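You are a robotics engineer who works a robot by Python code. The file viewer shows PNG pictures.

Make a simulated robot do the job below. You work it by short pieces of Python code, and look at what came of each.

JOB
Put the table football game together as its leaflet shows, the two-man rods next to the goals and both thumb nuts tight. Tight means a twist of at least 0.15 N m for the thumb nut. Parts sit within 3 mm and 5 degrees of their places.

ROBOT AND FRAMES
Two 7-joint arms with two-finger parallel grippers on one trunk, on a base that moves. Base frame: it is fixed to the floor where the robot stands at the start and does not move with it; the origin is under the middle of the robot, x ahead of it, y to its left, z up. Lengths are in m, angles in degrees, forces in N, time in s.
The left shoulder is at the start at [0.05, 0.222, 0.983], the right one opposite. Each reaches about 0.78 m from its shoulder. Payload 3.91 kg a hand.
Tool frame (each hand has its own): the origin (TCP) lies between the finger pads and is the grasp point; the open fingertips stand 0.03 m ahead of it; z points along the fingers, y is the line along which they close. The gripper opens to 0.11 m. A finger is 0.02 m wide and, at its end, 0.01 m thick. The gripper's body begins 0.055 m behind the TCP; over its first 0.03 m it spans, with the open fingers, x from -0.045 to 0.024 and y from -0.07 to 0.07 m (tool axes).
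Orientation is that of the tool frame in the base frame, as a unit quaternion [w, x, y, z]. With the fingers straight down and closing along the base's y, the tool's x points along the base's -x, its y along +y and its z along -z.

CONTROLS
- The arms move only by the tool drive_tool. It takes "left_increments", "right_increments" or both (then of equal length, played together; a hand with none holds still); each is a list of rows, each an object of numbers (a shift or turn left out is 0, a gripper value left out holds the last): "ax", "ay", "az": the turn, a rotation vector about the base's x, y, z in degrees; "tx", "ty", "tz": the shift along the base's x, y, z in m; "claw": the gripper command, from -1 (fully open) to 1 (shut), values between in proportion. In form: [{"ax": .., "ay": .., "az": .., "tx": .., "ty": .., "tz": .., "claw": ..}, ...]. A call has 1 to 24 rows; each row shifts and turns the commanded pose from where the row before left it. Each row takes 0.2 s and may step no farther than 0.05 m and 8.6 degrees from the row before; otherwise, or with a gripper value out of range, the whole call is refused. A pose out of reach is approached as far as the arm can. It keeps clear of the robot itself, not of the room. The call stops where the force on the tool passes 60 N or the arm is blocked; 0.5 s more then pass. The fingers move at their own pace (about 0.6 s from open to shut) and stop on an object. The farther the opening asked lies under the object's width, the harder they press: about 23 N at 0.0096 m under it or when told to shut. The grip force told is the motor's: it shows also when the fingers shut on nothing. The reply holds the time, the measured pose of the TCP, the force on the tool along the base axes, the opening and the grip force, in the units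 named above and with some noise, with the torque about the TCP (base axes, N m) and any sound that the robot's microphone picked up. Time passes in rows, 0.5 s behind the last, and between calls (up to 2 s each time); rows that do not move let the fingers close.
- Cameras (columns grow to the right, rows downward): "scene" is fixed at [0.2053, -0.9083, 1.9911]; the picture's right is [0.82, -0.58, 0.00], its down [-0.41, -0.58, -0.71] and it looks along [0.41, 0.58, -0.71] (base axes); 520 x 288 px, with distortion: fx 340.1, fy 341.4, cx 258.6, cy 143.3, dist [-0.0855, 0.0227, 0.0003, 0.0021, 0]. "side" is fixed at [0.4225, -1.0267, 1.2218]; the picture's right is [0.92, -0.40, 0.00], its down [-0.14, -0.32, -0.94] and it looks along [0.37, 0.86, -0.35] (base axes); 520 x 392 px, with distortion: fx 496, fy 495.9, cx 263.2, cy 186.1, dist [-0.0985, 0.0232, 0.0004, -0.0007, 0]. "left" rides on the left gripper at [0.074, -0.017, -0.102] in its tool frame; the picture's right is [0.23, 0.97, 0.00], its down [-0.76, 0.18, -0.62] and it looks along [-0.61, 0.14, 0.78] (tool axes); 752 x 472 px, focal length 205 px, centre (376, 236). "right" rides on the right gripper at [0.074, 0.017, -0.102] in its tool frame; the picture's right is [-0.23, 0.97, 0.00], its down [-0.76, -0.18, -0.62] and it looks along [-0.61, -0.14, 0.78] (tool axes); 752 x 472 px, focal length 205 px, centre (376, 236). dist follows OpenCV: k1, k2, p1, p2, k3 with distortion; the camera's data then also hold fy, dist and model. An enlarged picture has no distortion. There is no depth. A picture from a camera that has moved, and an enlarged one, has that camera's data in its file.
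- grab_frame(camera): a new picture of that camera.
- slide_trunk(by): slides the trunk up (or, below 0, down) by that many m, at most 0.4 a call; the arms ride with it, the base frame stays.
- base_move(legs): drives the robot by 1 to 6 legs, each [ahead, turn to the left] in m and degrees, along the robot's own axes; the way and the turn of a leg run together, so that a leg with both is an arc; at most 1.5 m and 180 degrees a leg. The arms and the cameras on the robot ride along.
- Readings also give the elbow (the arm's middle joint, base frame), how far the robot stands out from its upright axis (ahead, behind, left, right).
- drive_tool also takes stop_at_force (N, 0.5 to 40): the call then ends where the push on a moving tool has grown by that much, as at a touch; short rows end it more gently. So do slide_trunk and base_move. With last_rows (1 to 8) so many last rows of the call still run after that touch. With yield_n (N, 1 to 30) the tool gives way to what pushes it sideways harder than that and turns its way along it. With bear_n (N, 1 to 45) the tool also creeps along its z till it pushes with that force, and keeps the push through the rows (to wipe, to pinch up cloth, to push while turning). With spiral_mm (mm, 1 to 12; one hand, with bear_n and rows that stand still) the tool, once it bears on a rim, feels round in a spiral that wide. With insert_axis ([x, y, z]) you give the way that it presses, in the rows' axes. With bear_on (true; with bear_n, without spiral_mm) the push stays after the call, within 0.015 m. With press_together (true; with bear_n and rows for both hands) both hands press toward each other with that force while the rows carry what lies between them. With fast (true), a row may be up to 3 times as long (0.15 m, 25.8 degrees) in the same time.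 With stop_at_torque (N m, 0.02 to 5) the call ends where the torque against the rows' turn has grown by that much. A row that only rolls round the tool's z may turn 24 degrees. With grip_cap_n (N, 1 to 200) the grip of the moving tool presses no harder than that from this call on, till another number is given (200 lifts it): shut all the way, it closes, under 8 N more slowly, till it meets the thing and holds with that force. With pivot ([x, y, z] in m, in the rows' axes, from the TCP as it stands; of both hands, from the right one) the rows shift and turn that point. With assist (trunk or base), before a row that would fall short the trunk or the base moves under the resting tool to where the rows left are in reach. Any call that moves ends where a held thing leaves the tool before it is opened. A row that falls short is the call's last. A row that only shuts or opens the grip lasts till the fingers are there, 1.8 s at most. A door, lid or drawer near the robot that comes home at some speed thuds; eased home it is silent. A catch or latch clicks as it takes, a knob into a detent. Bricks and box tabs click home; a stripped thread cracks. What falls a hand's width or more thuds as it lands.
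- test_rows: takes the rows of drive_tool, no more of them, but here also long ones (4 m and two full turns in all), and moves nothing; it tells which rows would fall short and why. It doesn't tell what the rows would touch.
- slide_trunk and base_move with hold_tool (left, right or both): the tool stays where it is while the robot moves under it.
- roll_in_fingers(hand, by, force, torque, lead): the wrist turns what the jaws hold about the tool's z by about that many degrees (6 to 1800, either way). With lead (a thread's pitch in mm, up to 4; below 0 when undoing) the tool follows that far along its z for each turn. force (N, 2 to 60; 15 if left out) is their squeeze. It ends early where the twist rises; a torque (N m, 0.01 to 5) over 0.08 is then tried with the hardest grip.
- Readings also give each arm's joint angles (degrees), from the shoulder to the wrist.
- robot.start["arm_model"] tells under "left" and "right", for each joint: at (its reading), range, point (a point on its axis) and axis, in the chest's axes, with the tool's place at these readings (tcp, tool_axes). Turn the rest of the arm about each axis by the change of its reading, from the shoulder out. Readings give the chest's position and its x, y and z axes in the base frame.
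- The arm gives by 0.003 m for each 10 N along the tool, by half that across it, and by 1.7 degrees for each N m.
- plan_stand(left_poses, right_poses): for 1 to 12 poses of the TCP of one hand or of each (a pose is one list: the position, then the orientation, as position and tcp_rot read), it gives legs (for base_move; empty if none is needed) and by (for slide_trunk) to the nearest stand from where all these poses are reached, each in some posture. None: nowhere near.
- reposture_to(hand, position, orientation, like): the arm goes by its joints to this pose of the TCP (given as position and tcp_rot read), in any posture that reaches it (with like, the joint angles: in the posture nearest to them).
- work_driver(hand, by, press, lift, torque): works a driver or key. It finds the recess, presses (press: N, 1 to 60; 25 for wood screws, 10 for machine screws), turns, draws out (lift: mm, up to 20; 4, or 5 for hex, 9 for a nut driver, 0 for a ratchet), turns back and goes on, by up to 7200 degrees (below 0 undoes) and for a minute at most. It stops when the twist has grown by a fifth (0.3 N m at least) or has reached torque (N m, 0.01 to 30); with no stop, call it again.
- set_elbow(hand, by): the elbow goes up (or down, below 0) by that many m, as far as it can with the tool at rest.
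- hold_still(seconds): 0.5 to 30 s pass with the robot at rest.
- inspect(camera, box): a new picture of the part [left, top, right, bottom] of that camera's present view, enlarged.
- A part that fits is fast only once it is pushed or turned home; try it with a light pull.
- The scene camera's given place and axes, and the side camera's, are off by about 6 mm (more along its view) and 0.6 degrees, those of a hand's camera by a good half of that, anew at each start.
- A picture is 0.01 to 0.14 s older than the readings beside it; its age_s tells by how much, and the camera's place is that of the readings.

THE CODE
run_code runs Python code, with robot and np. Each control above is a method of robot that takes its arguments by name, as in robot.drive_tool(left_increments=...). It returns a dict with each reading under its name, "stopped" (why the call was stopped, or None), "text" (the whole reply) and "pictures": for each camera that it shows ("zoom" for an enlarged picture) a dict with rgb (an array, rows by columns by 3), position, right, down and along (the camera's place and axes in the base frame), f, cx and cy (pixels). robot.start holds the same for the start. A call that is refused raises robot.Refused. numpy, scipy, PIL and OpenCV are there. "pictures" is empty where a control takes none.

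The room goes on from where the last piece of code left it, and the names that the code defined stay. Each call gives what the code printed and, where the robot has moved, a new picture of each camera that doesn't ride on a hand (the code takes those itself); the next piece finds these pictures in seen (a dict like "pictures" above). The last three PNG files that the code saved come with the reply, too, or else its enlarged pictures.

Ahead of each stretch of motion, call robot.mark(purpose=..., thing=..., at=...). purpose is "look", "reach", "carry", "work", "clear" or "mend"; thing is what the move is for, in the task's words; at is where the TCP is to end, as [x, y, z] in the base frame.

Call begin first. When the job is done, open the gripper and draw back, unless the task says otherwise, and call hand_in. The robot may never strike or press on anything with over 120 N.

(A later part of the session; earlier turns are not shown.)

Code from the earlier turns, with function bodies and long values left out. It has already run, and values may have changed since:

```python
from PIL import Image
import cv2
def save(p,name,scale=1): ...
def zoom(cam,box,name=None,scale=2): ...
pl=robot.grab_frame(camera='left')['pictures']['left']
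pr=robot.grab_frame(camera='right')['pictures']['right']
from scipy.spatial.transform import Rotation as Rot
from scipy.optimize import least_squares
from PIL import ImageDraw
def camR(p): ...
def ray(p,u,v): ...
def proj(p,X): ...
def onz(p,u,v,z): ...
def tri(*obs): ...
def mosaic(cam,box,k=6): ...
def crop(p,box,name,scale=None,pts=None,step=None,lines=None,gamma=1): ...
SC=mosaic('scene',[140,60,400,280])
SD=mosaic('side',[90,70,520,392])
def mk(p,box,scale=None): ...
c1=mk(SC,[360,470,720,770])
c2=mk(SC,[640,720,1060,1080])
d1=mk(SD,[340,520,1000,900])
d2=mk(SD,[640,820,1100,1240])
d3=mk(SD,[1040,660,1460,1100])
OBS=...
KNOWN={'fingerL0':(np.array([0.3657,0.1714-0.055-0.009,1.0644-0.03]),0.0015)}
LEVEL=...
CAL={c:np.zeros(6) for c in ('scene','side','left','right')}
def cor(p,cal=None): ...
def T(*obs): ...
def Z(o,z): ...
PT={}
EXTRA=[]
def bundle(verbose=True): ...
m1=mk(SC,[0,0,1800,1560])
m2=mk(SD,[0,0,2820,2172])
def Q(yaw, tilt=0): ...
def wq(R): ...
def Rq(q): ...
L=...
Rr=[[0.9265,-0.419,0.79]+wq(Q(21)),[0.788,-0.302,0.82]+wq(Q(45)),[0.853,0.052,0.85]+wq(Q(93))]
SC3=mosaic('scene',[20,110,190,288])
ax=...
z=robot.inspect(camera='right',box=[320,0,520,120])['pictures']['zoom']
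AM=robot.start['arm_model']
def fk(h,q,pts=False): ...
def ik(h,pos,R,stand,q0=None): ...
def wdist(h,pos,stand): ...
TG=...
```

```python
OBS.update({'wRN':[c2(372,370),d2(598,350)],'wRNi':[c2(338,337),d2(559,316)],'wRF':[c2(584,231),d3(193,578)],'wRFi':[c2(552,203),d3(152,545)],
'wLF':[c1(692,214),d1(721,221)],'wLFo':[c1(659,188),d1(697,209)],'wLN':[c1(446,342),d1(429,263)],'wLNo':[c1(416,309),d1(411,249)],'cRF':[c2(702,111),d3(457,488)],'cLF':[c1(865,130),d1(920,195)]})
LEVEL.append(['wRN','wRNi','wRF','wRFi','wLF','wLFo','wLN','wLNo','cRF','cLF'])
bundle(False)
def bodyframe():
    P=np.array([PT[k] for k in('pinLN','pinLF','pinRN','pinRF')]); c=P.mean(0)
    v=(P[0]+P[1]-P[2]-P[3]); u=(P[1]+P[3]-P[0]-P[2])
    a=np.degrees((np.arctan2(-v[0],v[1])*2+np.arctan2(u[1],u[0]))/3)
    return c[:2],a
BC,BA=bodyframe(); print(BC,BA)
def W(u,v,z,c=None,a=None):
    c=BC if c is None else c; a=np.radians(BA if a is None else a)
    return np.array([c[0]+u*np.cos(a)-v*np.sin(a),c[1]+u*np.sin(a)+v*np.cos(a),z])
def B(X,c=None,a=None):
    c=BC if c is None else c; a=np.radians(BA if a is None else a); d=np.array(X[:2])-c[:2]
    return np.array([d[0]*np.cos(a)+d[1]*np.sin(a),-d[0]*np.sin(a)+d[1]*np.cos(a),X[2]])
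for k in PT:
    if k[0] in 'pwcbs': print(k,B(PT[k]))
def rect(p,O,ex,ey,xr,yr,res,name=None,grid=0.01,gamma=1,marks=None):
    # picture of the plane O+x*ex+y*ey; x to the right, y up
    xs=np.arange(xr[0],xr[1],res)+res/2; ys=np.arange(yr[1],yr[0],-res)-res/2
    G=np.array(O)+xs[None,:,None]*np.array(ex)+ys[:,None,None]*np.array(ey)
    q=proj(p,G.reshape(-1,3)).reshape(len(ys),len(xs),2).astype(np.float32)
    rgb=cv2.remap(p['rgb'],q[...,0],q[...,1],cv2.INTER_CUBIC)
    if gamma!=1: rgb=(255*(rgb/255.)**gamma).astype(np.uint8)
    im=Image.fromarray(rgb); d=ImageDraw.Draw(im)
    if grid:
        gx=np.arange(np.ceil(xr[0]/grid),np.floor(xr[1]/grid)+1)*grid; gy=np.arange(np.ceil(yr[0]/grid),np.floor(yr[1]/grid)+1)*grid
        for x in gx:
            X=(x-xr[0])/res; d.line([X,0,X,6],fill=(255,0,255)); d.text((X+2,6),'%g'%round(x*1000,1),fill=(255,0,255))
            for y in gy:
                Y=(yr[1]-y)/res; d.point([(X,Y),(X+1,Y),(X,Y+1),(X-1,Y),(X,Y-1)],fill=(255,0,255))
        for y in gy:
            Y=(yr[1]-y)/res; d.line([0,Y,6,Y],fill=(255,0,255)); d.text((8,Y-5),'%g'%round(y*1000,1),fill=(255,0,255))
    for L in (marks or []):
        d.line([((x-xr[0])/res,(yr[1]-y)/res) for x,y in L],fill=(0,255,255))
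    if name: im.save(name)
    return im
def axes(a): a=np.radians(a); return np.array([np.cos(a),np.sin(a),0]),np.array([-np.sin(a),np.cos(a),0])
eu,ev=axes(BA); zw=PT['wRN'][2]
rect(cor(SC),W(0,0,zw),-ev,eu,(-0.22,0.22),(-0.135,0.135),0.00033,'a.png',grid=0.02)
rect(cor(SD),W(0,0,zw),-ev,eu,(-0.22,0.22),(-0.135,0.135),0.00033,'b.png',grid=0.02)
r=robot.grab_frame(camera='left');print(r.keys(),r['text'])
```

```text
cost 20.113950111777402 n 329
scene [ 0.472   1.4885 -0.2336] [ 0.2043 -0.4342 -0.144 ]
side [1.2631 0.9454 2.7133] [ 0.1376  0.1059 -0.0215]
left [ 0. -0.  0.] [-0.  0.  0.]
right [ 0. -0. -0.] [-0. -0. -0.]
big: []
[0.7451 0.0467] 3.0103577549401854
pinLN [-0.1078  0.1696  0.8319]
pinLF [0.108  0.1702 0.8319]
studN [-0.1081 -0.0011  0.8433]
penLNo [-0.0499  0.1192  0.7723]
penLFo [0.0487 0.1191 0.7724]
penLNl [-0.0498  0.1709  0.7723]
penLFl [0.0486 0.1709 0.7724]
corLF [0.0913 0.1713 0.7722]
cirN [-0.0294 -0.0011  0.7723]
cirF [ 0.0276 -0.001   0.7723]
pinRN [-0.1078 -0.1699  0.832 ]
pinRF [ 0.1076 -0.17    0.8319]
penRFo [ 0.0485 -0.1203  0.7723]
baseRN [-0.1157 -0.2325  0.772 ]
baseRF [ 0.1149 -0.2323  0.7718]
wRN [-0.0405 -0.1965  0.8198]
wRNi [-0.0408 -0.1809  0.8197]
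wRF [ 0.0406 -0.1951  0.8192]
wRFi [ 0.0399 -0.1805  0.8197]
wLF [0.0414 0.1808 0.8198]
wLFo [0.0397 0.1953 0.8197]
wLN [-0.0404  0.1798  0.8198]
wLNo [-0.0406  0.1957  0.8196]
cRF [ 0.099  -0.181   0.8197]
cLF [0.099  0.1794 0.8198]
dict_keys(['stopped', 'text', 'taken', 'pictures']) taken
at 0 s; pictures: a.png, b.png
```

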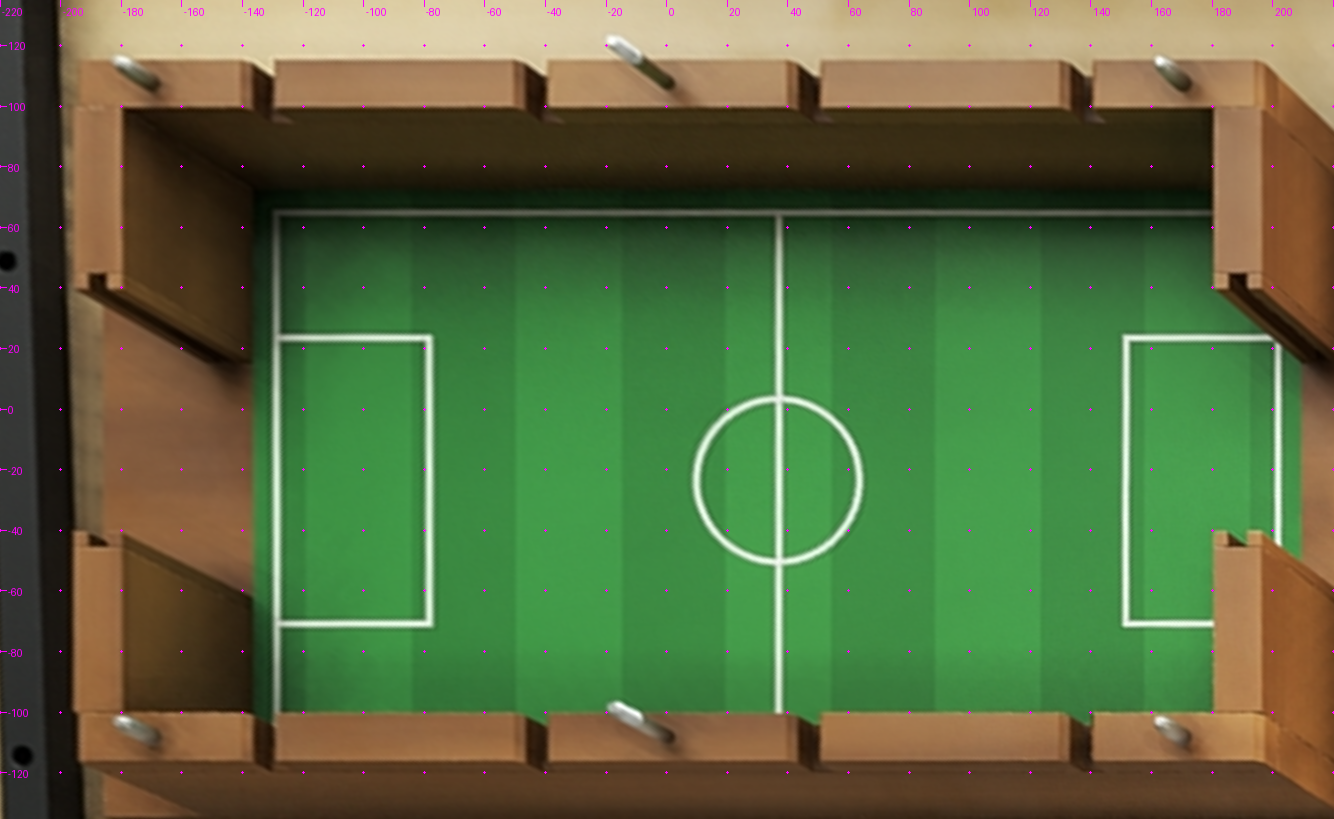

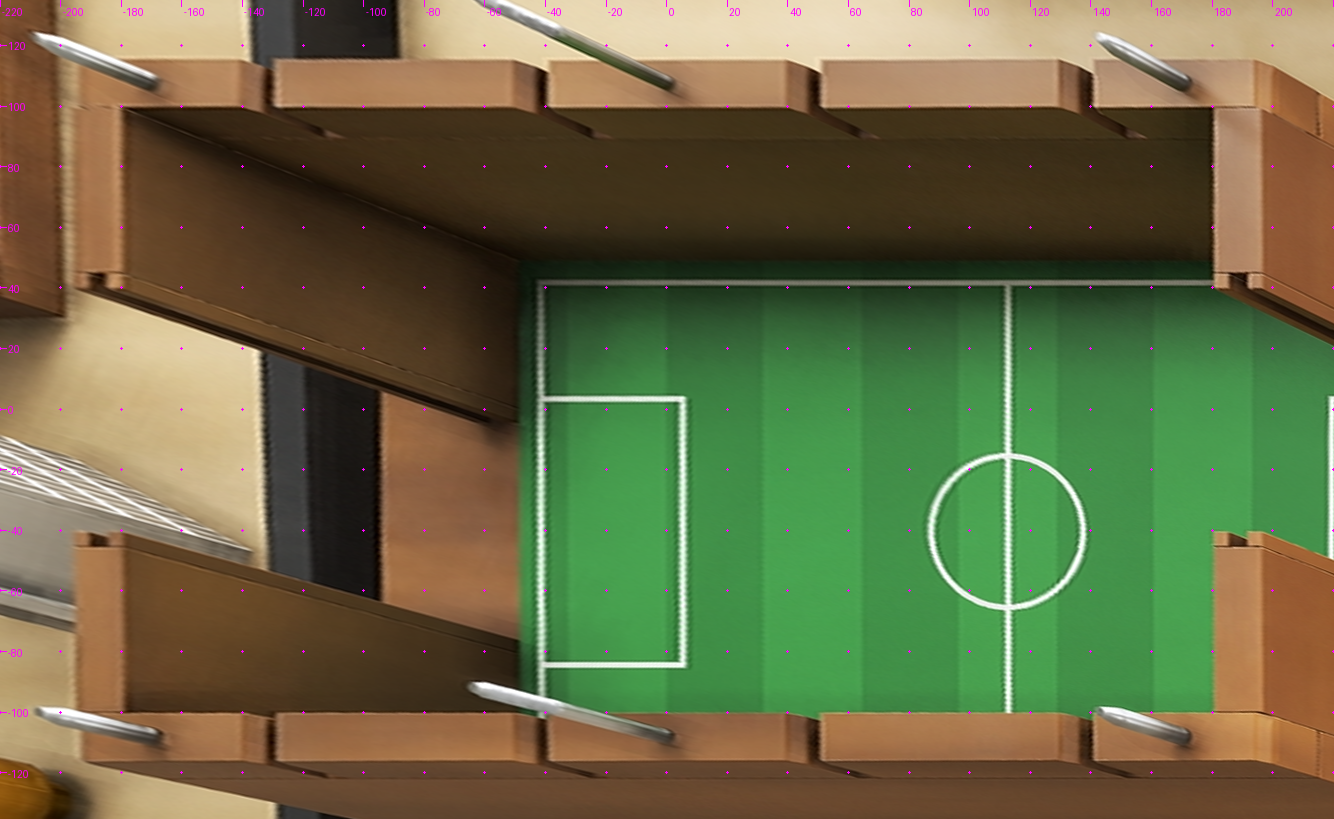

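```python
def hcat(ims,name):
    im=Image.new('RGB',(sum(i.width for i in ims),max(i.height for i in ims)));x=0
    for i in ims: im.paste(i,(x,0));x+=i.width
    if name: im.save(name)
    return im
def vcat(ims,name):
    im=Image.new('RGB',(max(i.width for i in ims),sum(i.height for i in ims)));y=0
    for i in ims: im.paste(i,(0,y));y+=i.height
    if name: im.save(name)
    return im
ez=np.array([0,0,1.])
def goalframe(g):
    FF,BF,BN,FN=[PT[g+k] for k in('FF','BF','BN','FN')]
    w=FF+BF-BN-FN; c=(FF+BF+BN+FN)/4
    return c,np.degrees(np.arctan2(w[1],w[0]))+90,np.linalg.norm(w)/2,np.linalg.norm(FF+FN-BF-BN)/2
G1=goalframe('g1');G2=goalframe('g2');print(G1,G2)
n,w=axes(G1[1]); n2,w2=axes(G2[1])
hcat([rect(cor(SC),G1[0],-n,-w,(-.035,.035),(-.055,.055),.00015,gamma=2),rect(cor(SD),G1[0]+w*0.039,-n,ez,(-.035,.035),(-.08,.02),.00015,gamma=2),rect(cor(SC),G2[0],-n2,-w2,(-.035,.035),(-.055,.055),.00015,gamma=2)],'a.png')
tips=np.array([PT[k] for k in('tA','tB','tC','tD')]);d=(PT['hA2']-PT['tA']+PT['hB3']-PT['tB']+PT['hC2']-PT['tC']+PT['hD3']-PT['tD'])
RA=np.degrees(np.arctan2(d[1],d[0]));print('rack',RA)
ru,rv=axes(RA)
for k in PT:
    if k[0] in 'ht': print(k,B(PT[k],PT['hB2'],RA))
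OA=(PT['hA1']+PT['hA2'])/2;OA[2]=0.8143
vcat([rect(cor(SD),OA,ru,ez,(-.16,.22),(-.06,.03),.0003),rect(cor(SC),OA,ru,ez,(-.16,.22),(-.06,.03),.0003),rect(cor(SC),OA,ru,rv,(-.16,.22),(-.03,.08),.0003)],'b.png')
def vrect(p,O,xr,yr,res,**k):
    p=cor(p); d=np.array(O)-p['position']; e=np.array([d[1],-d[0],0]);e/=np.linalg.norm(e)
    return rect(p,O,e,ez,xr,yr,res,**k)
hcat([vrect(SD,PT['nut2'],(-.02,.02),(-.025,.01),.0001,grid=.005),vrect(SD,PT['nut1'],(-.02,.02),(-.025,.01),.0001,grid=.005),vrect(SD,W(.108,0,.82),(-.012,.012),(-.005,.03),.00007,grid=.005,gamma=2),vrect(SD,W(-.108,-.17,.82),(-.012,.012),(-.005,.03),.00007,grid=.005)],'c.png')
```

```text
(array([ 0.788 , -0.302 ,  0.8219]), np.float64(135.0821950212101), np.float64(0.07805074796184694), np.float64(0.047382355951793874)) (array([0.7256, 0.4059, 0.8219]), np.float64(155.91233647689398), np.float64(0.07917521761976269), np.float64(0.048411017604213874))
rack 4.844381854415285
hD1 [-0.0583  0.1197  0.8293]
hD2 [-0.0006  0.119   0.8293]
hD3 [0.0571 0.1193 0.8292]
hC1 [-0.0366  0.0591  0.8293]
hC2 [0.0351 0.0592 0.8293]
hB1 [-0.0585 -0.001   0.8292]
hB2 [0.     0.     0.8292]
hB3 [ 0.0572 -0.0007  0.8292]
hA1 [-0.0365 -0.0607  0.8292]
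hA2 [ 0.0354 -0.0608  0.8292]
tD [-0.1393  0.1196  0.8141]
tC [-0.1399  0.0587  0.8144]
tB [-0.1395  0.      0.8144]
tA [-0.1397 -0.0614  0.8143]
at 0 s; pictures: a.png, b.png, c.png
```

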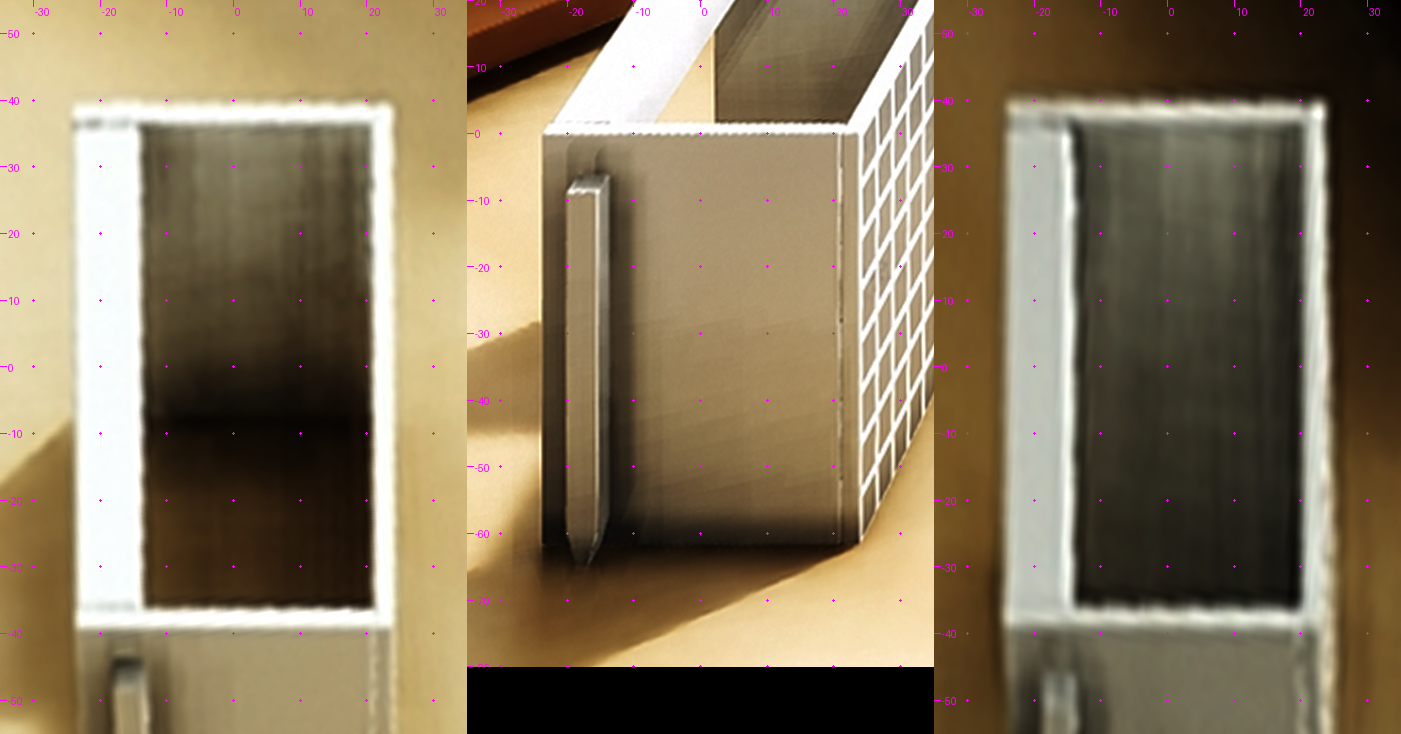

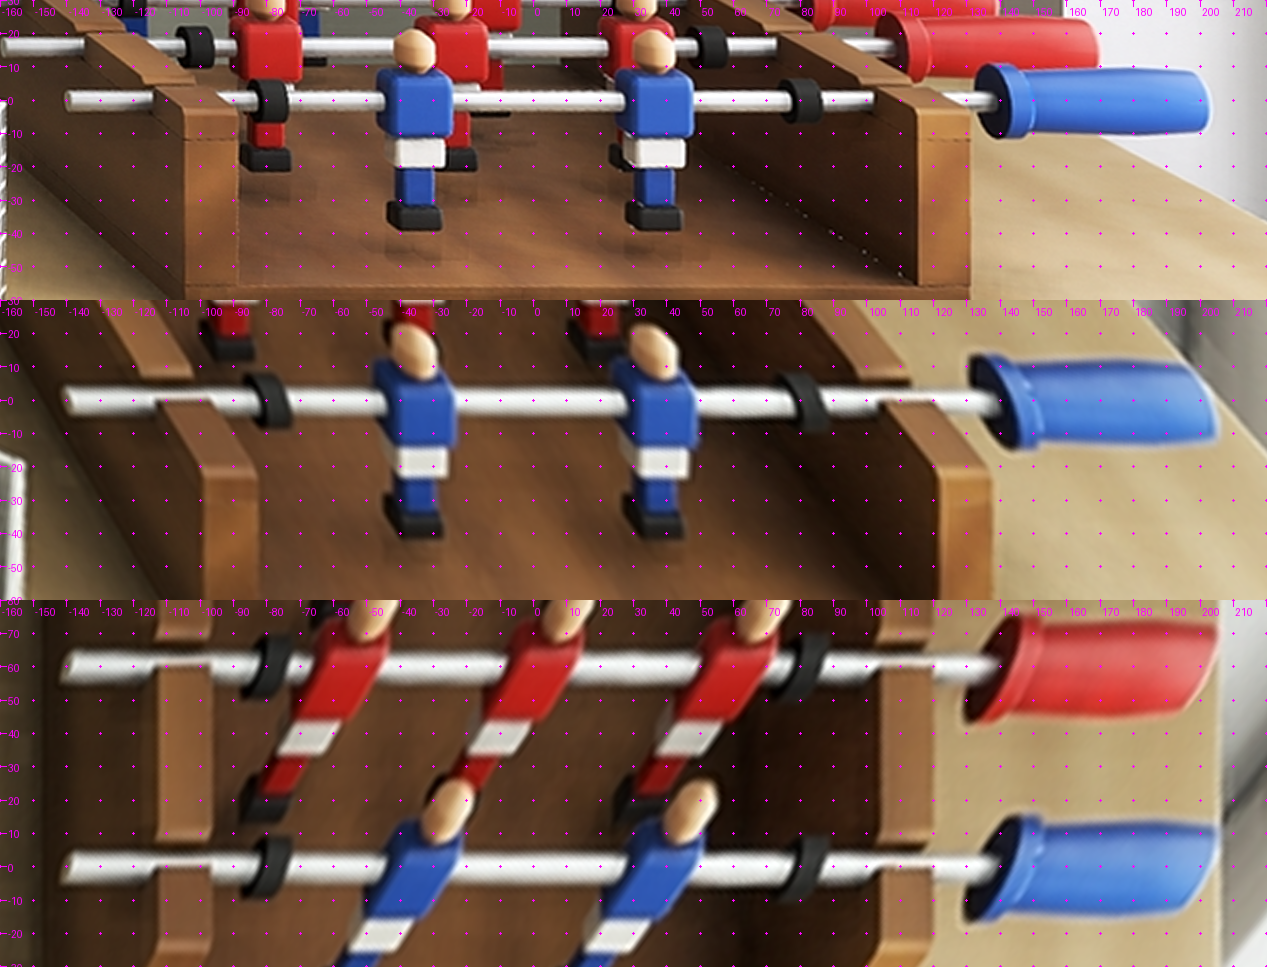

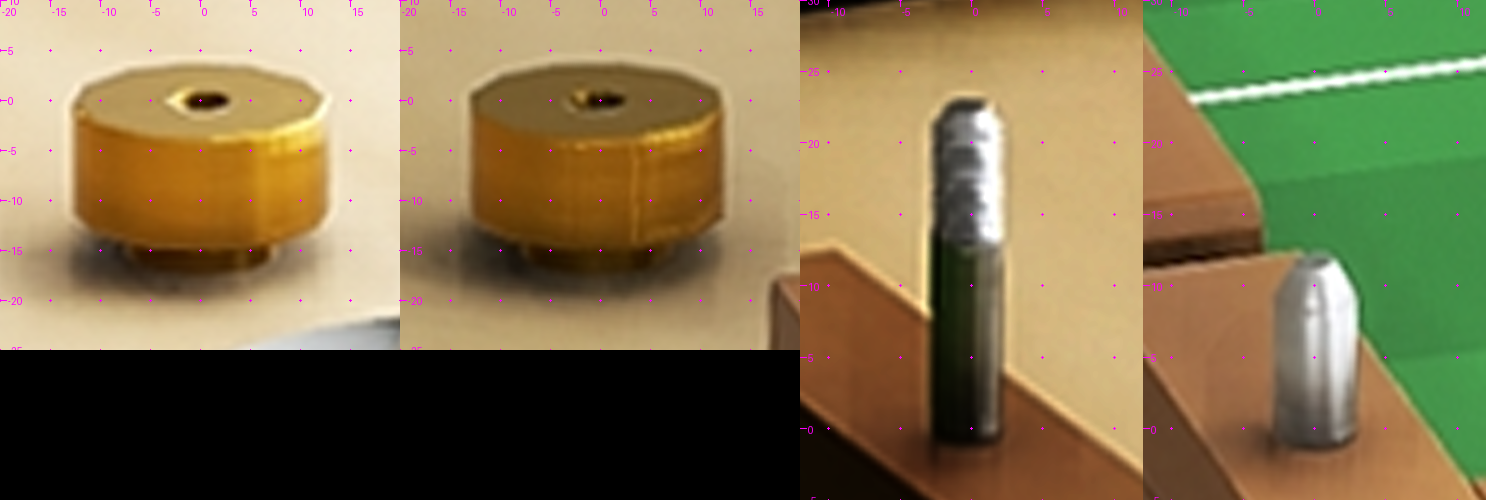

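```python
def legsim(p,legs):
    x,y,h=p
    for d,a in legs:
        hr,ar=np.radians(h),np.radians(a)
        c=d if abs(a)<1e-6 else d*2*np.sin(ar/2)/ar
        x+=c*np.cos(hr+ar/2);y+=c*np.sin(hr+ar/2);h+=a
    return np.array([x,y,h])
S=dict(robot.start)
def upd(r,show=True):
    S.update({k:v for k,v in r.items() if k!='pictures'})
    if show: print(r['text'])
    return r
p0=[0,0,0]
f=lambda x:[[0.07,x[0]],[x[1],0],[0.09,-5-x[0]]]
s=least_squares(lambda x:(legsim(p0,f(x))-[0.35,0.11,-5])[:2],[20,0.2]);legs=[[round(float(a),4),round(float(b),2)] for a,b in f(s.x)];print(legs)
robot.mark(purpose='reach',thing='goal',at=[0.64,-0.07,1.09])
upd(robot.slide_trunk(by=0.08),False)
upd(robot.base_move(legs=legs))
```

```text
[[0.07, 22.98], [0.2106, 0.0], [0.09, -27.98]]
t: 6.0
left_position: [0.7258, 0.2593, 1.1448]
left_tcp_rot: [0.002, 0.034, 0.999, 0.0]
left_contact_force: [0.0, -0.4, -0.3]
left_moment: [-0.01, -0.01, -0.03]
left_gripper_width: 0.1101
left_gripper_force: 0.0
left_joint angles: [124.6, 40.1, -81.7, 96.8, -57.4, 115.2, -113.9]
left_elbow: [0.6188, 0.4969, 1.2036]
right_position: [0.6429, -0.0594, 1.091]
right_tcp_rot: [0.001, 0.034, 0.999, 0.001]
right_contact_force: [0.0, -0.5, 0.7]
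right_moment: [0.02, -0.04, 0.0]
right_gripper_width: 0.1099
right_gripper_force: 0.0
right_joint angles: [109.6, 41.9, -65.2, 116.4, -57.3, 115.1, -94.7]
right_elbow: [0.5892, -0.3128, 1.1482]
trunk travel left (down, up): [-0.305, 0.177]
robot x, y, heading: [0.3511, 0.1162, -3.8]
stands out: [0.41, 0.293, 0.464, 0.476]
chest position: [0.3495, 0.1144, 1.0625]
chest axes: [[0.9976, -0.0685, -0.0002], [0.0685, 0.9976, 0.0], [0.0002, 0.0, 1.0]]
at 6 s; pictures: scene, side
```

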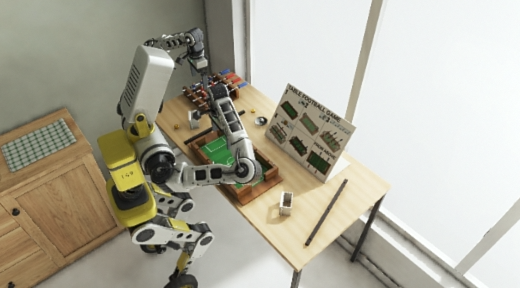

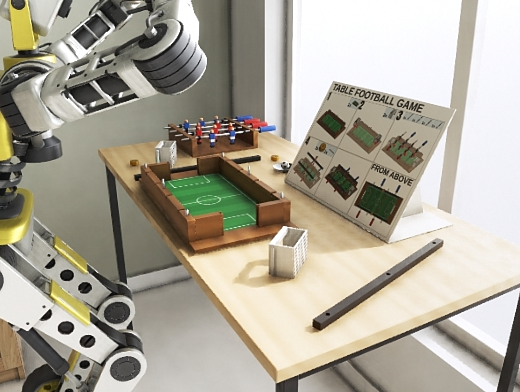

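```python
def grab(cam):
    p=robot.grab_frame(camera=cam)['pictures'][cam]; p['cam']=cam; return p
def mos(cam,box,k=6):
    p=mosaic(cam,box,k); p['cam']=cam
    if cam in('left','right'): p['sig']=1.0*k/3
    return p
a=grab('left');b=grab('right')
print({k:v for k,v in a.items() if k!='rgb'});print({k:v for k,v in grab('left').items() if k!='rgb'})
crop(a,[0,0,752,472],'a.png',pts=list(PT.values()));crop(b,[0,0,752,472],'b.png',pts=list(PT.values()))
z=zoom('side',[0,60,260,392]);z['cam']='side'
crop(cor(z),[0,0,z['rgb'].shape[1],z['rgb'].shape[0]],'c.png',lines=[[[x,0.11,.3],[x,0.11,1.1]] for x in(0.35,0.45,0.55)]+[[[.3,0.11,zz],[.6,0.11,zz]] for zz in(0.5,0.6,0.7,0.8,0.9,1.0)])
```

```text
{'position': array([0.6498, 0.2482, 1.2468]), 'right': array([-0.1607,  0.987 ,  0.0005]), 'down': array([0.771 , 0.1252, 0.6243]), 'along': array([ 0.6161,  0.1007, -0.7812]), 'f': 205.4, 'cx': 376.0, 'cy': 236.0, 'age_s': 0.045, 'cam': 'left'}
{'position': array([0.6498, 0.2482, 1.2468]), 'right': array([-0.1607,  0.987 ,  0.0005]), 'down': array([0.771 , 0.1252, 0.6243]), 'along': array([ 0.6161,  0.1007, -0.7812]), 'f': 205.4, 'cx': 376.0, 'cy': 236.0, 'age_s': 0.045, 'cam': 'left'}
at 6 s; pictures: a.png, b.png, c.png
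```

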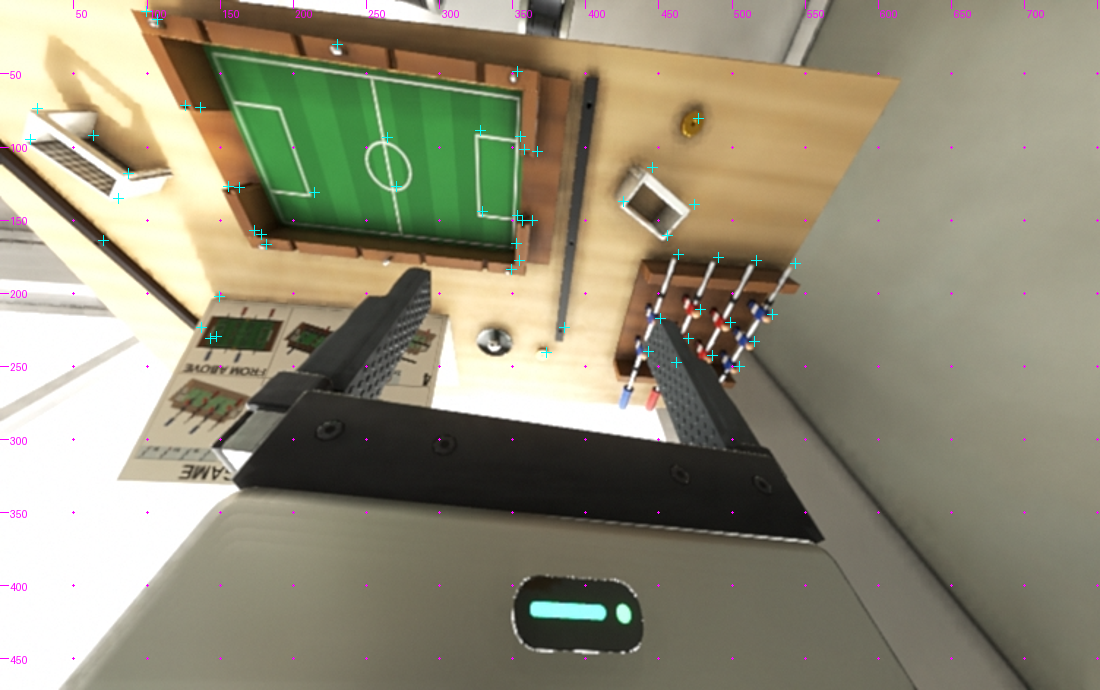

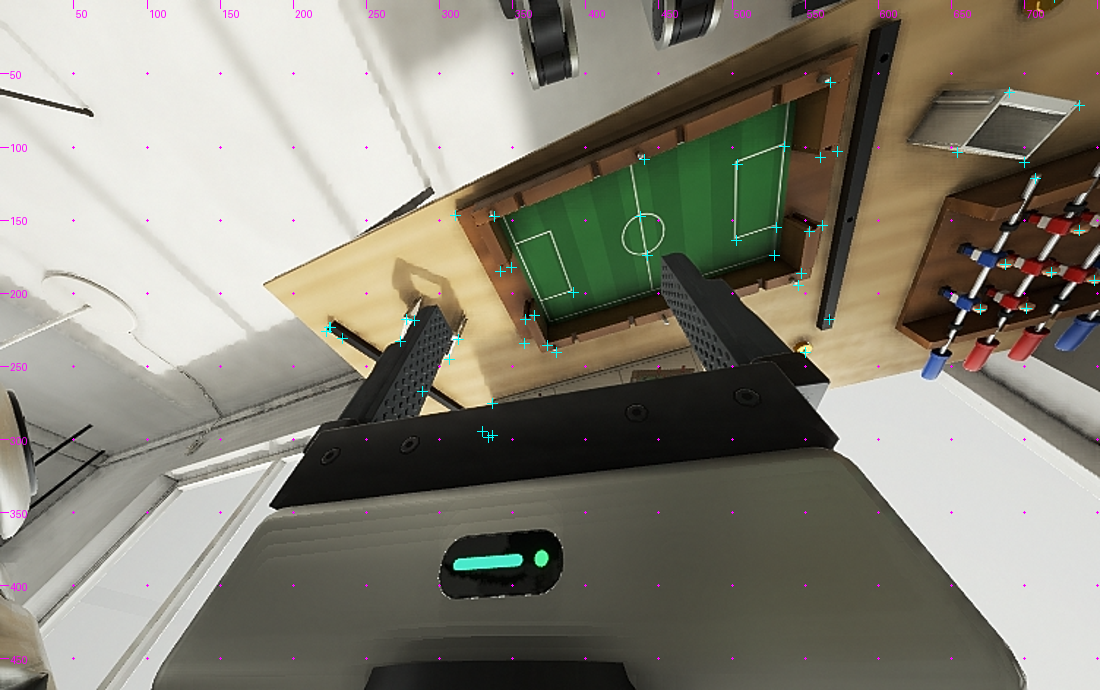

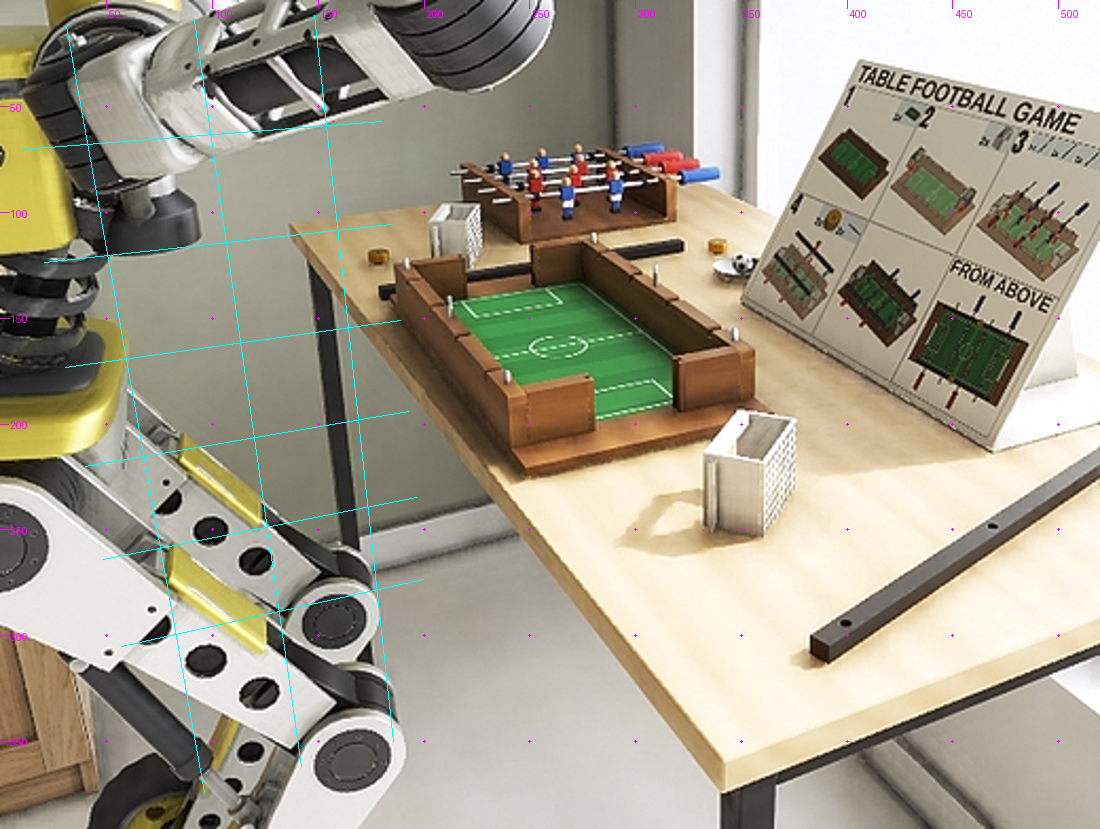

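```python
from scipy.ndimage import map_coordinates, gaussian_filter
ZP=0.7722
def whiteness(p):
    if 'wh' not in p:
        f=p['rgb'].astype(np.float32); p['wh']=np.minimum(f[...,0],f[...,2]); p['gr']=(f[...,1]-np.maximum(f[...,0],f[...,2]))/(f[...,1]+5)
    return p['wh'],p['gr']
PM=dict(hu=0.092,hv=0.1715,pu=0.0492,pv=0.1197,r=0.0285,u0=-0.0006,v0=-0.0006)
def pitchsamples(M=None,ds=0.004):
    M=M or PM; out=[]
    def seg(a,b,tag):
        a=np.array(a);b=np.array(b);L=np.linalg.norm(b-a);t=(b-a)/L;n=np.array([-t[1],t[0]])
        for s in np.arange(0.006,L-0.005,ds): out.append((a+t*s+[M['u0'],M['v0']],n,tag))
    for s in(-1,1):
        seg((s*M['hu'],-M['hv']),(s*M['hu'],M['hv']),'side%d'%s); seg((-M['hu'],s*M['hv']),(M['hu'],s*M['hv']),'end%d'%s)
        seg((-M['pu'],s*M['pv']),(M['pu'],s*M['pv']),'pen%d'%s)
        for t in(-1,1): seg((t*M['pu'],min(s*M['pv'],s*M['hv'])),(t*M['pu'],max(s*M['pv'],s*M['hv'])),'pens%d%d'%(s,t))
    seg((-M['hu'],0),(M['hu'],0),'mid')
    for a in np.radians(np.arange(0,360,8)):
        n=np.array([np.cos(a),np.sin(a)]); out.append((n*M['r']+[M['u0'],M['v0']],n,'cir'))
    return out
def ridges(p,q,c=None,a=None,rng=0.004,zp=None):
    # p: picture, q: camera data used for the search. returns model point, normal, pixel, tag, offset
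    wh,gr=whiteness(p); res=[]; ss=np.arange(-rng-0.003,rng+0.003+1e-9,0.0001); zp=ZP if zp is None else zp
    O=W(0,0,zp,c,a); eu,ev=axes(BA if a is None else a)
    for m,n,tag in pitchsamples():
        uv=m+ss[:,None]*n; t=np.array([-n[1],n[0]]); prof=0;g=0
        ok=True
        for dt in(-0.0007,0,0.0007):
            w=uv+t*dt; px=proj(q,O+w[:,:1]*eu+w[:,1:]*ev)
            if px.min()<2 or px[:,0].max()>wh.shape[1]-3 or px[:,1].max()>wh.shape[0]-3: ok=False;break
            prof=prof+map_coordinates(wh,[px[:,1],px[:,0]],order=1)/3; g=g+map_coordinates(gr,[px[:,1],px[:,0]],order=1)/3
        if not ok: continue
        sm=gaussian_filter(prof,3); i=30+np.argmax(sm[30:-30])
        if min(g[i-28],g[i+28])<0.18: continue
        bg=np.linspace(prof[i-28],prof[i+28],57); w=prof[i-28:i+29]-bg
        if w.max()<18 or w.max()<2*abs(bg[0]-bg[-1]): continue
        w=np.clip(w-0.25*w.max(),0,None); s=(w*ss[i-28:i+29]).sum()/w.sum()
        x=m+s*n; res.append((m,n,proj(q,O+x[0]*eu+x[1]*ev)[0],tag,s))
    return res
for p in (SC,SD):
    rr=ridges(p,cor(p)); print(p['cam'],len(rr))
    for tag in sorted(set(r[3] for r in rr)):
        s=np.array([r[4] for r in rr if r[3]==tag]); n=[r[1] for r in rr if r[3]==tag][0]; print('  ',tag,n,len(s),round(np.median(s)*1000,2),round(s.std()*1000,2))
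```

```text
scene 302
   cir [0.9903 0.1392] 44 -0.53 0.08
   end-1 [-0.  1.] 16 -0.18 0.02
   end1 [-0.  1.] 40 0.71 0.08
   mid [-0.  1.] 42 -0.32 0.06
   pen-1 [-0.  1.] 22 0.29 0.08
   pen1 [-0.  1.] 22 0.08 0.02
   pens-1-1 [-1.  0.] 6 -0.05 0.01
   pens-11 [-1.  0.] 11 0.18 0.02
   pens1-1 [-1.  0.] 11 -0.05 0.02
   pens11 [-1.  0.] 11 0.17 0.02
   side1 [-1.  0.] 77 0.01 0.04
side 261
   cir [0.9903 0.1392] 44 -0.58 0.16
   end-1 [-0.  1.] 18 -0.33 0.14
   end1 [-0.  1.] 35 0.8 0.11
   mid [-0.  1.] 39 -0.18 0.06
   pen-1 [-0.  1.] 13 0.07 0.05
   pen1 [-0.  1.] 22 0.21 0.05
   pens-11 [-1.  0.] 8 0.12 0.01
   pens1-1 [-1.  0.] 11 -0.09 0.01
   pens11 [-1.  0.] 11 0.08 0.01
   side1 [-1.  0.] 60 -0.01 0.04
at 6 s; pictures: none, as the robot has not moved
```

```python
PM=dict(hu=0.092,hv=0.172,pu=0.0491,pv=0.1197,r=0.02795,u0=-0.00065,v0=-0.0004)
_ps=pitchsamples
def pitchsamples(M=None,ds=0.004):
    return [(m+(np.array([0,-0.00042]) if tag in('mid','cir') else 0),n,tag) for m,n,tag in _ps(M,ds)]
def planeres(q,RD,c,a,zp):
    m,n,px=RD; R=camR(q); d=np.c_[(px[:,0]-q['cx'])/q['f'],(px[:,1]-q['cy'])/q['f'],np.ones(len(px))]@R
    o=np.array(q['position']); X=o+d*((zp-o[2])/d[:,2])[:,None]; eu,ev=axes(a); X=X[:,:2]-c
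    return ((np.c_[X@eu[:2],X@ev[:2]]-m)*n).sum(1)
def pack(rr): return np.array([r[0] for r in rr]),np.array([r[1] for r in rr]),np.array([r[2] for r in rr])
def shifted(q,x):
    q2=dict(q); R=camR(q); q2['position']=np.array(q['position'])+R.T@x[:3]; q2['right'],q2['down'],q2['along']=Rot.from_rotvec(x[3:]).as_matrix()@R; return q2
def pnp(p,rngs=(0.009,0.003,0.0015),verbose=True,prior=(0.01,0.02)):
    # camera pose that fits the pitch lines with the body at its present model pose
    q0=cor(p); x=np.zeros(6)
    for rng in rngs:
        q=shifted(q0,x); rr=ridges(p,q,rng=rng); RD=pack(rr)
        s=least_squares(lambda x:np.r_[planeres(shifted(q0,x),RD,BC,BA,ZP)/0.0002,x[:3]/prior[0],x[3:]/prior[1]],x,loss='cauchy',f_scale=max(1,rng/0.0015),x_scale=1e-3); x=s.x
    q=shifted(q0,x); e=planeres(q,RD,BC,BA,ZP); k=np.abs(e)<0.0005
    p['RD']=tuple(a[k] for a in RD); p['pnp']={a:b for a,b in q.items() if a not in('wh','gr','pnp','raw')}
    if verbose: print(p['cam'],'n',k.sum(),'/',len(k),'rms mm',round(e[k].std()*1000,3),'dpos',(q['position']-q0['position'])*1000,'drot',np.degrees(camR(q0).T@x[3:]),sorted(set(r[3] for r,kk in zip(rr,k) if kk)))
    return q
VIEWS=[]
def bundle(verbose=False):
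    global BC,BA,ZP
    names=[k for k in OBS]; cams=list(CAL)
    X0=np.array([PT[k] if k in PT else (KNOWN[k][0] if k in KNOWN else T(*OBS[k])[0]) for k in names])
    pics={}
    for p in VIEWS: pics[id(p)]=(p,[])
    for i,k in enumerate(names):
        for o in OBS[k]: pics.setdefault(id(o[0]),(o[0],[]))[1].append((i,o[1],o[2]))
    pics=[(p,np.array(l),{k:p[k] for k in('position','right','down','along','f','cx','cy')}) for p,l in pics.values()]
    hp=[j for j,(p,l,_) in enumerate(pics) if p['cam'] in('left','right')]
    vid=set(id(p) for p in VIEWS)
    def res(x,det=False):
        cal={c:x[6*i:6*i+6] for i,c in enumerate(cams)}; b=x[24:28]; X=x[28:28+3*len(names)].reshape(-1,3); D=dict(zip(names,X)); r=[];dd=[]
        J=x[28+3*len(names):].reshape(-1,6)
        for j,(p,l,q) in enumerate(pics):
            q=shifted(q,cal[p['cam']]+(J[hp.index(j)] if j in hp else 0))
            if len(l):
                e=proj(q,X[l[:,0].astype(int)])-l[:,1:]; r.append(e.ravel()/p.get('sig',0.7))
                if det: dd+=[(names[int(a)],p['cam'],bb.round(1)) for a,bb in zip(l[:,0],e)]
            if id(p) in vid: r.append(planeres(q,p['RD'],b[:2],np.degrees(b[2]),b[3])/0.0005)
        if det: return dd,J
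        for c in cams:
            k=1 if c in('scene','side') else .55
            r.append(cal[c]/(k*np.array([.004,.004,.006,.007,.007,.007])))
        r.append((J/np.array([.0005]*3+[.002]*3)).ravel())
        for k,(P,s) in KNOWN.items(): r.append((D[k]-P)/s)
        for g in LEVEL:
            z=np.array([D[k][2] for k in g]); r.append((z-z.mean())/0.0004)
        for k,(u,v) in dict(pinLN=(-.1078,.17),pinLF=(.1078,.17),pinRN=(-.1078,-.17),pinRF=(.1078,-.17)).items(): r.append((B(D[k],b[:2],np.degrees(b[2]))[:2]-[u,v])/0.0003)
        for f in EXTRA: r.append(np.atleast_1d(f(D,cal)))
        return np.concatenate(r)
    s=least_squares(res,np.concatenate([CAL[c] for c in cams]+[[BC[0],BC[1],np.radians(BA),ZP],X0.ravel(),np.zeros(6*len(hp))]),x_scale=1e-3,loss='soft_l1',f_scale=2,max_nfev=25)
    for i,c in enumerate(cams): CAL[c]=s.x[6*i:6*i+6]
    BC=s.x[24:26].copy();BA=float(np.degrees(s.x[26]));ZP=float(s.x[27])
    PT.update(dict(zip(names,s.x[28:28+3*len(names)].reshape(-1,3))))
    sd=np.sqrt(np.diag(np.linalg.inv(s.jac.T@s.jac)))
    print('cost',round(s.cost,1),'n',len(s.fun),'body',BC,round(BA,3),round(ZP,4),'sd',sd[24:28]*1000)
    for i,c in enumerate(cams): print(c,(CAL[c][:3]*1000).round(2),np.degrees(CAL[c][3:]).round(3),'sd',(sd[6*i:6*i+3]*1000).round(1))
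    dd,J=res(s.x,True); print('big:',[d for d in dd if np.abs(d[2]).max()>3])
    for j,x in zip(hp,J): print('  jit',pics[j][0]['cam'],(x[:3]*1000).round(2),np.degrees(x[3:]).round(2))
import time
t0=time.time()
VL1=mos('left',[60,0,580,290],4);VR1=mos('right',[270,10,752,270],4)
for p in (SC,SD,VL1,VR1): pnp(p); VIEWS.append(p)
bundle();print(time.time()-t0)
```

```text
scene n 303 / 303 rms mm 0.102 dpos [ 0.723  -0.3617  0.7655] drot [-0.0005 -0.042  -0.0086] ['cir', 'end-1', 'end1', 'mid', 'pen-1', 'pen1', 'pens-1-1', 'pens-11', 'pens1-1', 'pens11', 'side1']
side n 261 / 262 rms mm 0.132 dpos [-0.2272 -0.0289  0.4097] drot [ 0.0136 -0.0151  0.0131] ['cir', 'end-1', 'end1', 'mid', 'pen-1', 'pen1', 'pens-11', 'pens1-1', 'pens11', 'side1']
left n 426 / 427 rms mm 0.11 dpos [-3.5009  2.5622 -4.007 ] drot [-0.0731 -0.3404 -0.2599] ['cir', 'end-1', 'end1', 'mid', 'pen-1', 'pen1', 'pens-1-1', 'pens-11', 'pens1-1', 'pens11', 'side-1', 'side1']
right n 328 / 328 rms mm 0.099 dpos [-0.023   3.8249  0.5824] drot [0.3097 0.232  0.1371] ['cir', 'end-1', 'end1', 'mid', 'pen-1', 'pen1', 'pens-1-1', 'pens-11', 'pens1-1', 'pens11', 'side1']
cost 56.3 n 1667 body [0.7458 0.0446] 2.909 0.7729 sd [1.1896 1.3133 1.9657 1.2262]
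scene [ 0.79  1.28 -2.32] [ 0.234 -0.488 -0.236] sd [2.1 1.6 1.5]
side [0.75 0.85 0.68] [ 0.145  0.011 -0.059] sd [2.1 1.2 1.5]
left [ 0.75 -3.71  0.97] [-0.256 -0.176  0.024] sd [1.3 1.4 1.4]
right [ 1.56  0.68 -0.81] [ 0.246  0.218 -0.046] sd [1.3 1.3 1.3]
big: []
  jit left [ 0.04 -0.15  0.02] [-0.06 -0.05  0.01]
  jit right [ 0.08  0.03 -0.02] [ 0.06  0.05 -0.01]
50.38621926307678
at 6 s; pictures: 140_zoom.png, 141_zoom.png, 142_zoom.png
```

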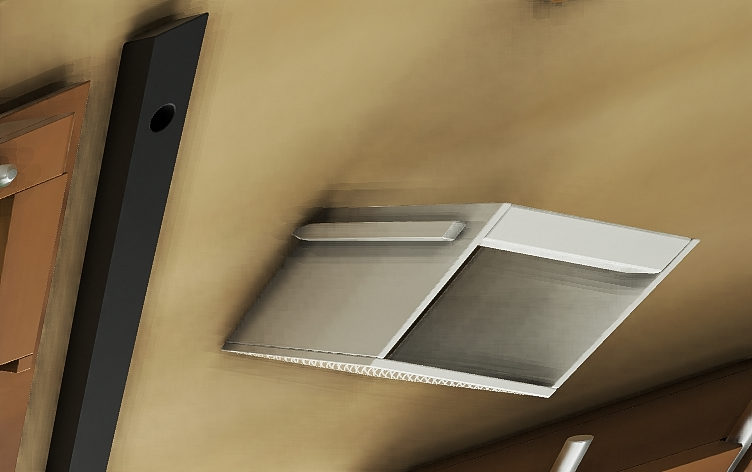

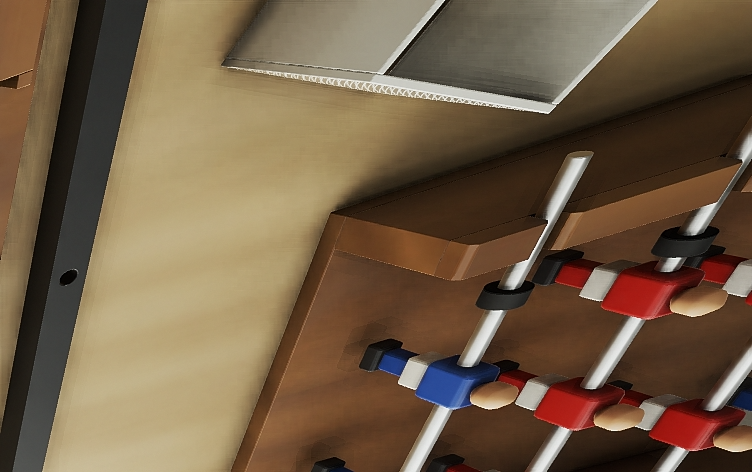

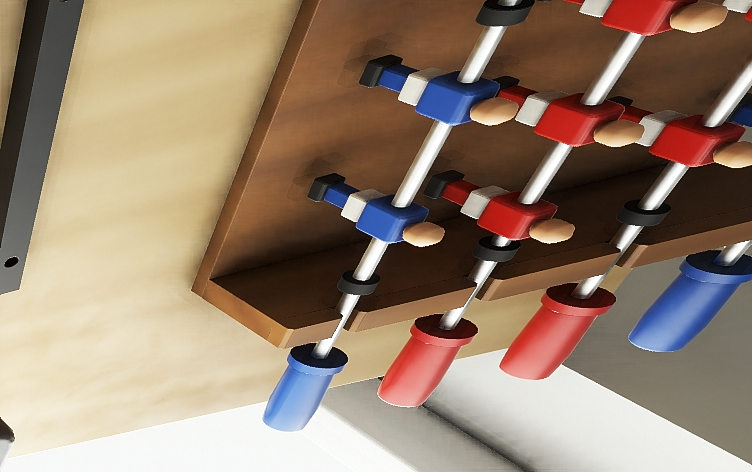

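```python
def pose(h): return np.array(S[h+'_position'],float),Rq(S[h+'_tcp_rot'])
def yawof(R):
    m=R.as_matrix(); return float(np.degrees(np.arctan2(-m[1,0],-m[0,0])))
def claw(w): return float(np.clip(1-w/0.055,-1,1))
def plan(h,wps,yaw=None,w=None,n=None,vmax=0.04,amax=7.5,blend=0.04,start=None,yspan=(0,1),wspan=(0,0.7),turn=None):
    # smooth path through the points wps; the turn to yaw and the opening w run along with it
    p0,R0=start or pose(h); P=[p0]+[np.array(x,float) for x in wps]; pts=[P[0]]
    for i in range(1,len(P)-1):
        a,b,c=P[i-1],P[i],P[i+1]; l1,l2=np.linalg.norm(b-a),np.linalg.norm(c-b)
        bl=blend[i-1] if hasattr(blend,'__len__') else blend
        s=b+(a-b)/l1*min(bl,l1/2); e=b+(c-b)/l2*min(bl,l2/2)
        pts+=[(1-t)**2*s+2*t*(1-t)*b+t*t*e for t in np.linspace(0,1,12)]
    pts=np.array(pts+[P[-1]]); L=np.r_[0,np.cumsum(np.linalg.norm(np.diff(pts,axis=0),axis=1)+1e-9)]
    y0=yawof(R0); dy=0 if yaw is None else (yaw-y0+180)%360-180
    if turn is not None: dy+=360*round((turn-dy)/360)
    tl=Rot.identity() if yaw is None else (Q(y0)*R0.inv())
    def build(n):
        t=np.linspace(0,1,n+1); k=min(0.25,2.5/n); v=np.minimum(np.minimum((t[1:]+t[:-1])/2/k,(1-(t[1:]+t[:-1])/2)/k),1); s=np.r_[0,np.cumsum(v)]/v.sum()
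        X=np.stack([np.interp(s*L[-1],L,pts[:,j]) for j in range(3)],1)
        f=np.clip((s-yspan[0])/(yspan[1]-yspan[0]),0,1)
        Rs=[Rot.from_euler('z',dy*a,degrees=True)*Rot.from_rotvec(tl.as_rotvec()*a)*R0 for a in f]
        rows=[]
        for i in range(n):
            d=X[i+1]-X[i]; r=np.degrees((Rs[i+1]*Rs[i].inv()).as_rotvec())
            row=dict(tx=float(d[0]),ty=float(d[1]),tz=float(d[2]),ax=float(r[0]),ay=float(r[1]),az=float(r[2]))
            if w is not None and s[i+1]>=wspan[0]: row['claw']=claw(w)
            rows.append(row)
        return rows
    if n: return build(n)
    for n in range(1,200):
        rows=build(n)
        if max(np.linalg.norm([r['tx'],r['ty'],r['tz']]) for r in rows)<=vmax and max(np.linalg.norm([r['ax'],r['ay'],r['az']]) for r in rows)<=amax: return rows
def brief(r,hs=('left','right')):
    print('t',r['t'],'stopped',r['stopped'])
    for h in hs:
        R=Rq(r[h+'_tcp_rot']); z=R.as_matrix()[:,2]
        print(' ',h,r[h+'_position'],'yaw %.2f'%yawof(R),'lean',np.degrees(z[:2]).round(2),'F',r[h+'_contact_force'],'M',r[h+'_moment'],'w',r[h+'_gripper_width'],r[h+'_gripper_force'],'q',r[h+'_joint angles'])
    ex=[l for l in r['text'].split('\n') if not l.startswith(('t:','left_','right_','trunk travel','robot x','stands out','chest '))]
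    if ex: print('  ',ex)
def drive(left=None,right=None,**k):
    n=len(left or right)
    for i in range(0,n,24):
        a={}
        if left: a['left_increments']=left[i:i+24]
        if right: a['right_increments']=right[i:i+24]
        r=robot.drive_tool(**a,**k); upd(r,False)
        if r['stopped']: break
    brief(r,[h for h,x in(('left',left),('right',right)) if x]); return r
def test(h,rows):
    if len(rows)>24:
        rr=[]
        for i in range(0,len(rows),2):
            g=rows[i:i+2]; rr.append({k:sum(x.get(k,0) for x in g) for k in('tx','ty','tz','ax','ay','az')})
        rows=rr
    print(h,len(rows),robot.test_rows(**{h+'_increments':rows})['text'])
G1=goalframe('g1');G2=goalframe('g2');print(G1,G2)
ZT=ZP-0.012
def goalgrip(G): return G[0]-0.010*axes(G[1])[0]+[0,0,0.008],G[1]-180
gR,yR=goalgrip(G1);gL,yL=goalgrip(G2)
rowsR=plan('right',[gR+[0,0,0.13],gR+[0,0,0.055]],yR,n=14,yspan=(0,0.85));rowsL=plan('left',[gL+[0,0,0.13],gL+[0,0,0.055]],yL,n=14,yspan=(0,0.85))
test('right',rowsR);test('left',rowsL)
print(max(np.linalg.norm([r['tx'],r['ty'],r['tz']]) for r in rowsR))
```

```text
(array([ 0.788 , -0.3042,  0.8225]), np.float64(134.97877226656826), np.float64(0.07804516576742945), np.float64(0.04738963430051575)) (array([0.7269, 0.4039, 0.8225]), np.float64(155.81055459174817), np.float64(0.07916489085921144), np.float64(0.0484298986508253))
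right 14 every row is in reach
left 14 every row is in reach
0.03350681249083989
at 6 s; pictures: scene, side
```

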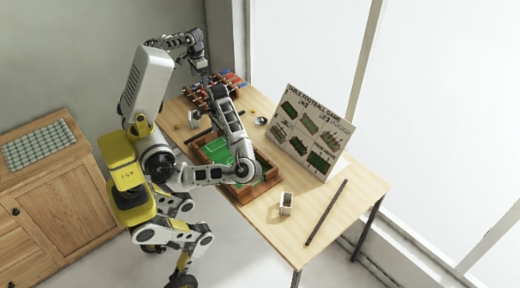

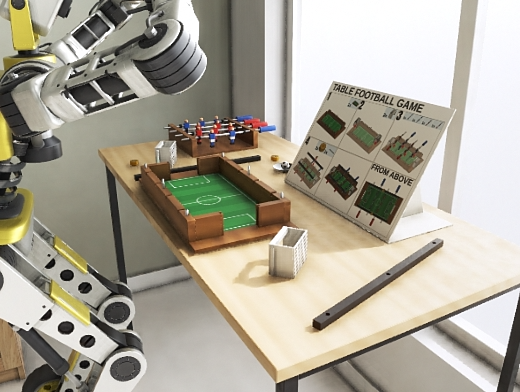

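```python
robot.mark(purpose='reach',thing='goals',at=[float(x) for x in gR])
drive(left=rowsL,right=rowsR)
print(gR+[0,0,0.055],yR,gL+[0,0,0.055],yL)
def goalwire(c,a):
    n,w=axes(a); P=lambda x,y,z:c+n*x+w*y+ez*z
    top=[P(.024,.0393,0),P(-.024,.0393,0),P(-.024,-.0393,0),P(.024,-.0393,0),P(.024,.0393,0)]
    return [top]+[[p,p-ez*0.062] for p in top[:4]]
a=grab('left');b=grab('right')
crop(cor(a),[100,0,700,380],'a.png',lines=goalwire(*G2[:2]));crop(cor(b),[100,0,700,380],'b.png',lines=goalwire(*G1[:2]))
```

```text
t 9.2 stopped None
  left [0.7361, 0.401, 0.8866] yaw -24.13 lean [-0.34  0.07] F [0.3, 0.2, 0.7] M [0.02, -0.01, -0.01] w 0.1101 0.0 q [104.3, 74.0, -103.4, 119.5, -86.3, 88.6, -155.2]
  right [0.7946, -0.313, 0.8841] yaw -45.03 lean [-0.51 -0.04] F [0.2, -0.6, -0.8] M [0.0, 0.01, 0.03] w 0.1099 0.0 q [96.4, 63.5, -96.9, 84.9, -87.0, 89.6, -117.7]
   ["left joints allow a turn about the tool's z of: [10.0, -320.0]", "right joints allow a turn about the tool's z of: [290.0, -50.0]"]
[ 0.7951 -0.3113  0.8855] -45.02122773343174 [0.736  0.3998 0.8855] -24.189445408251828
at 9 s; pictures: scene, side, a.png, b.png
```

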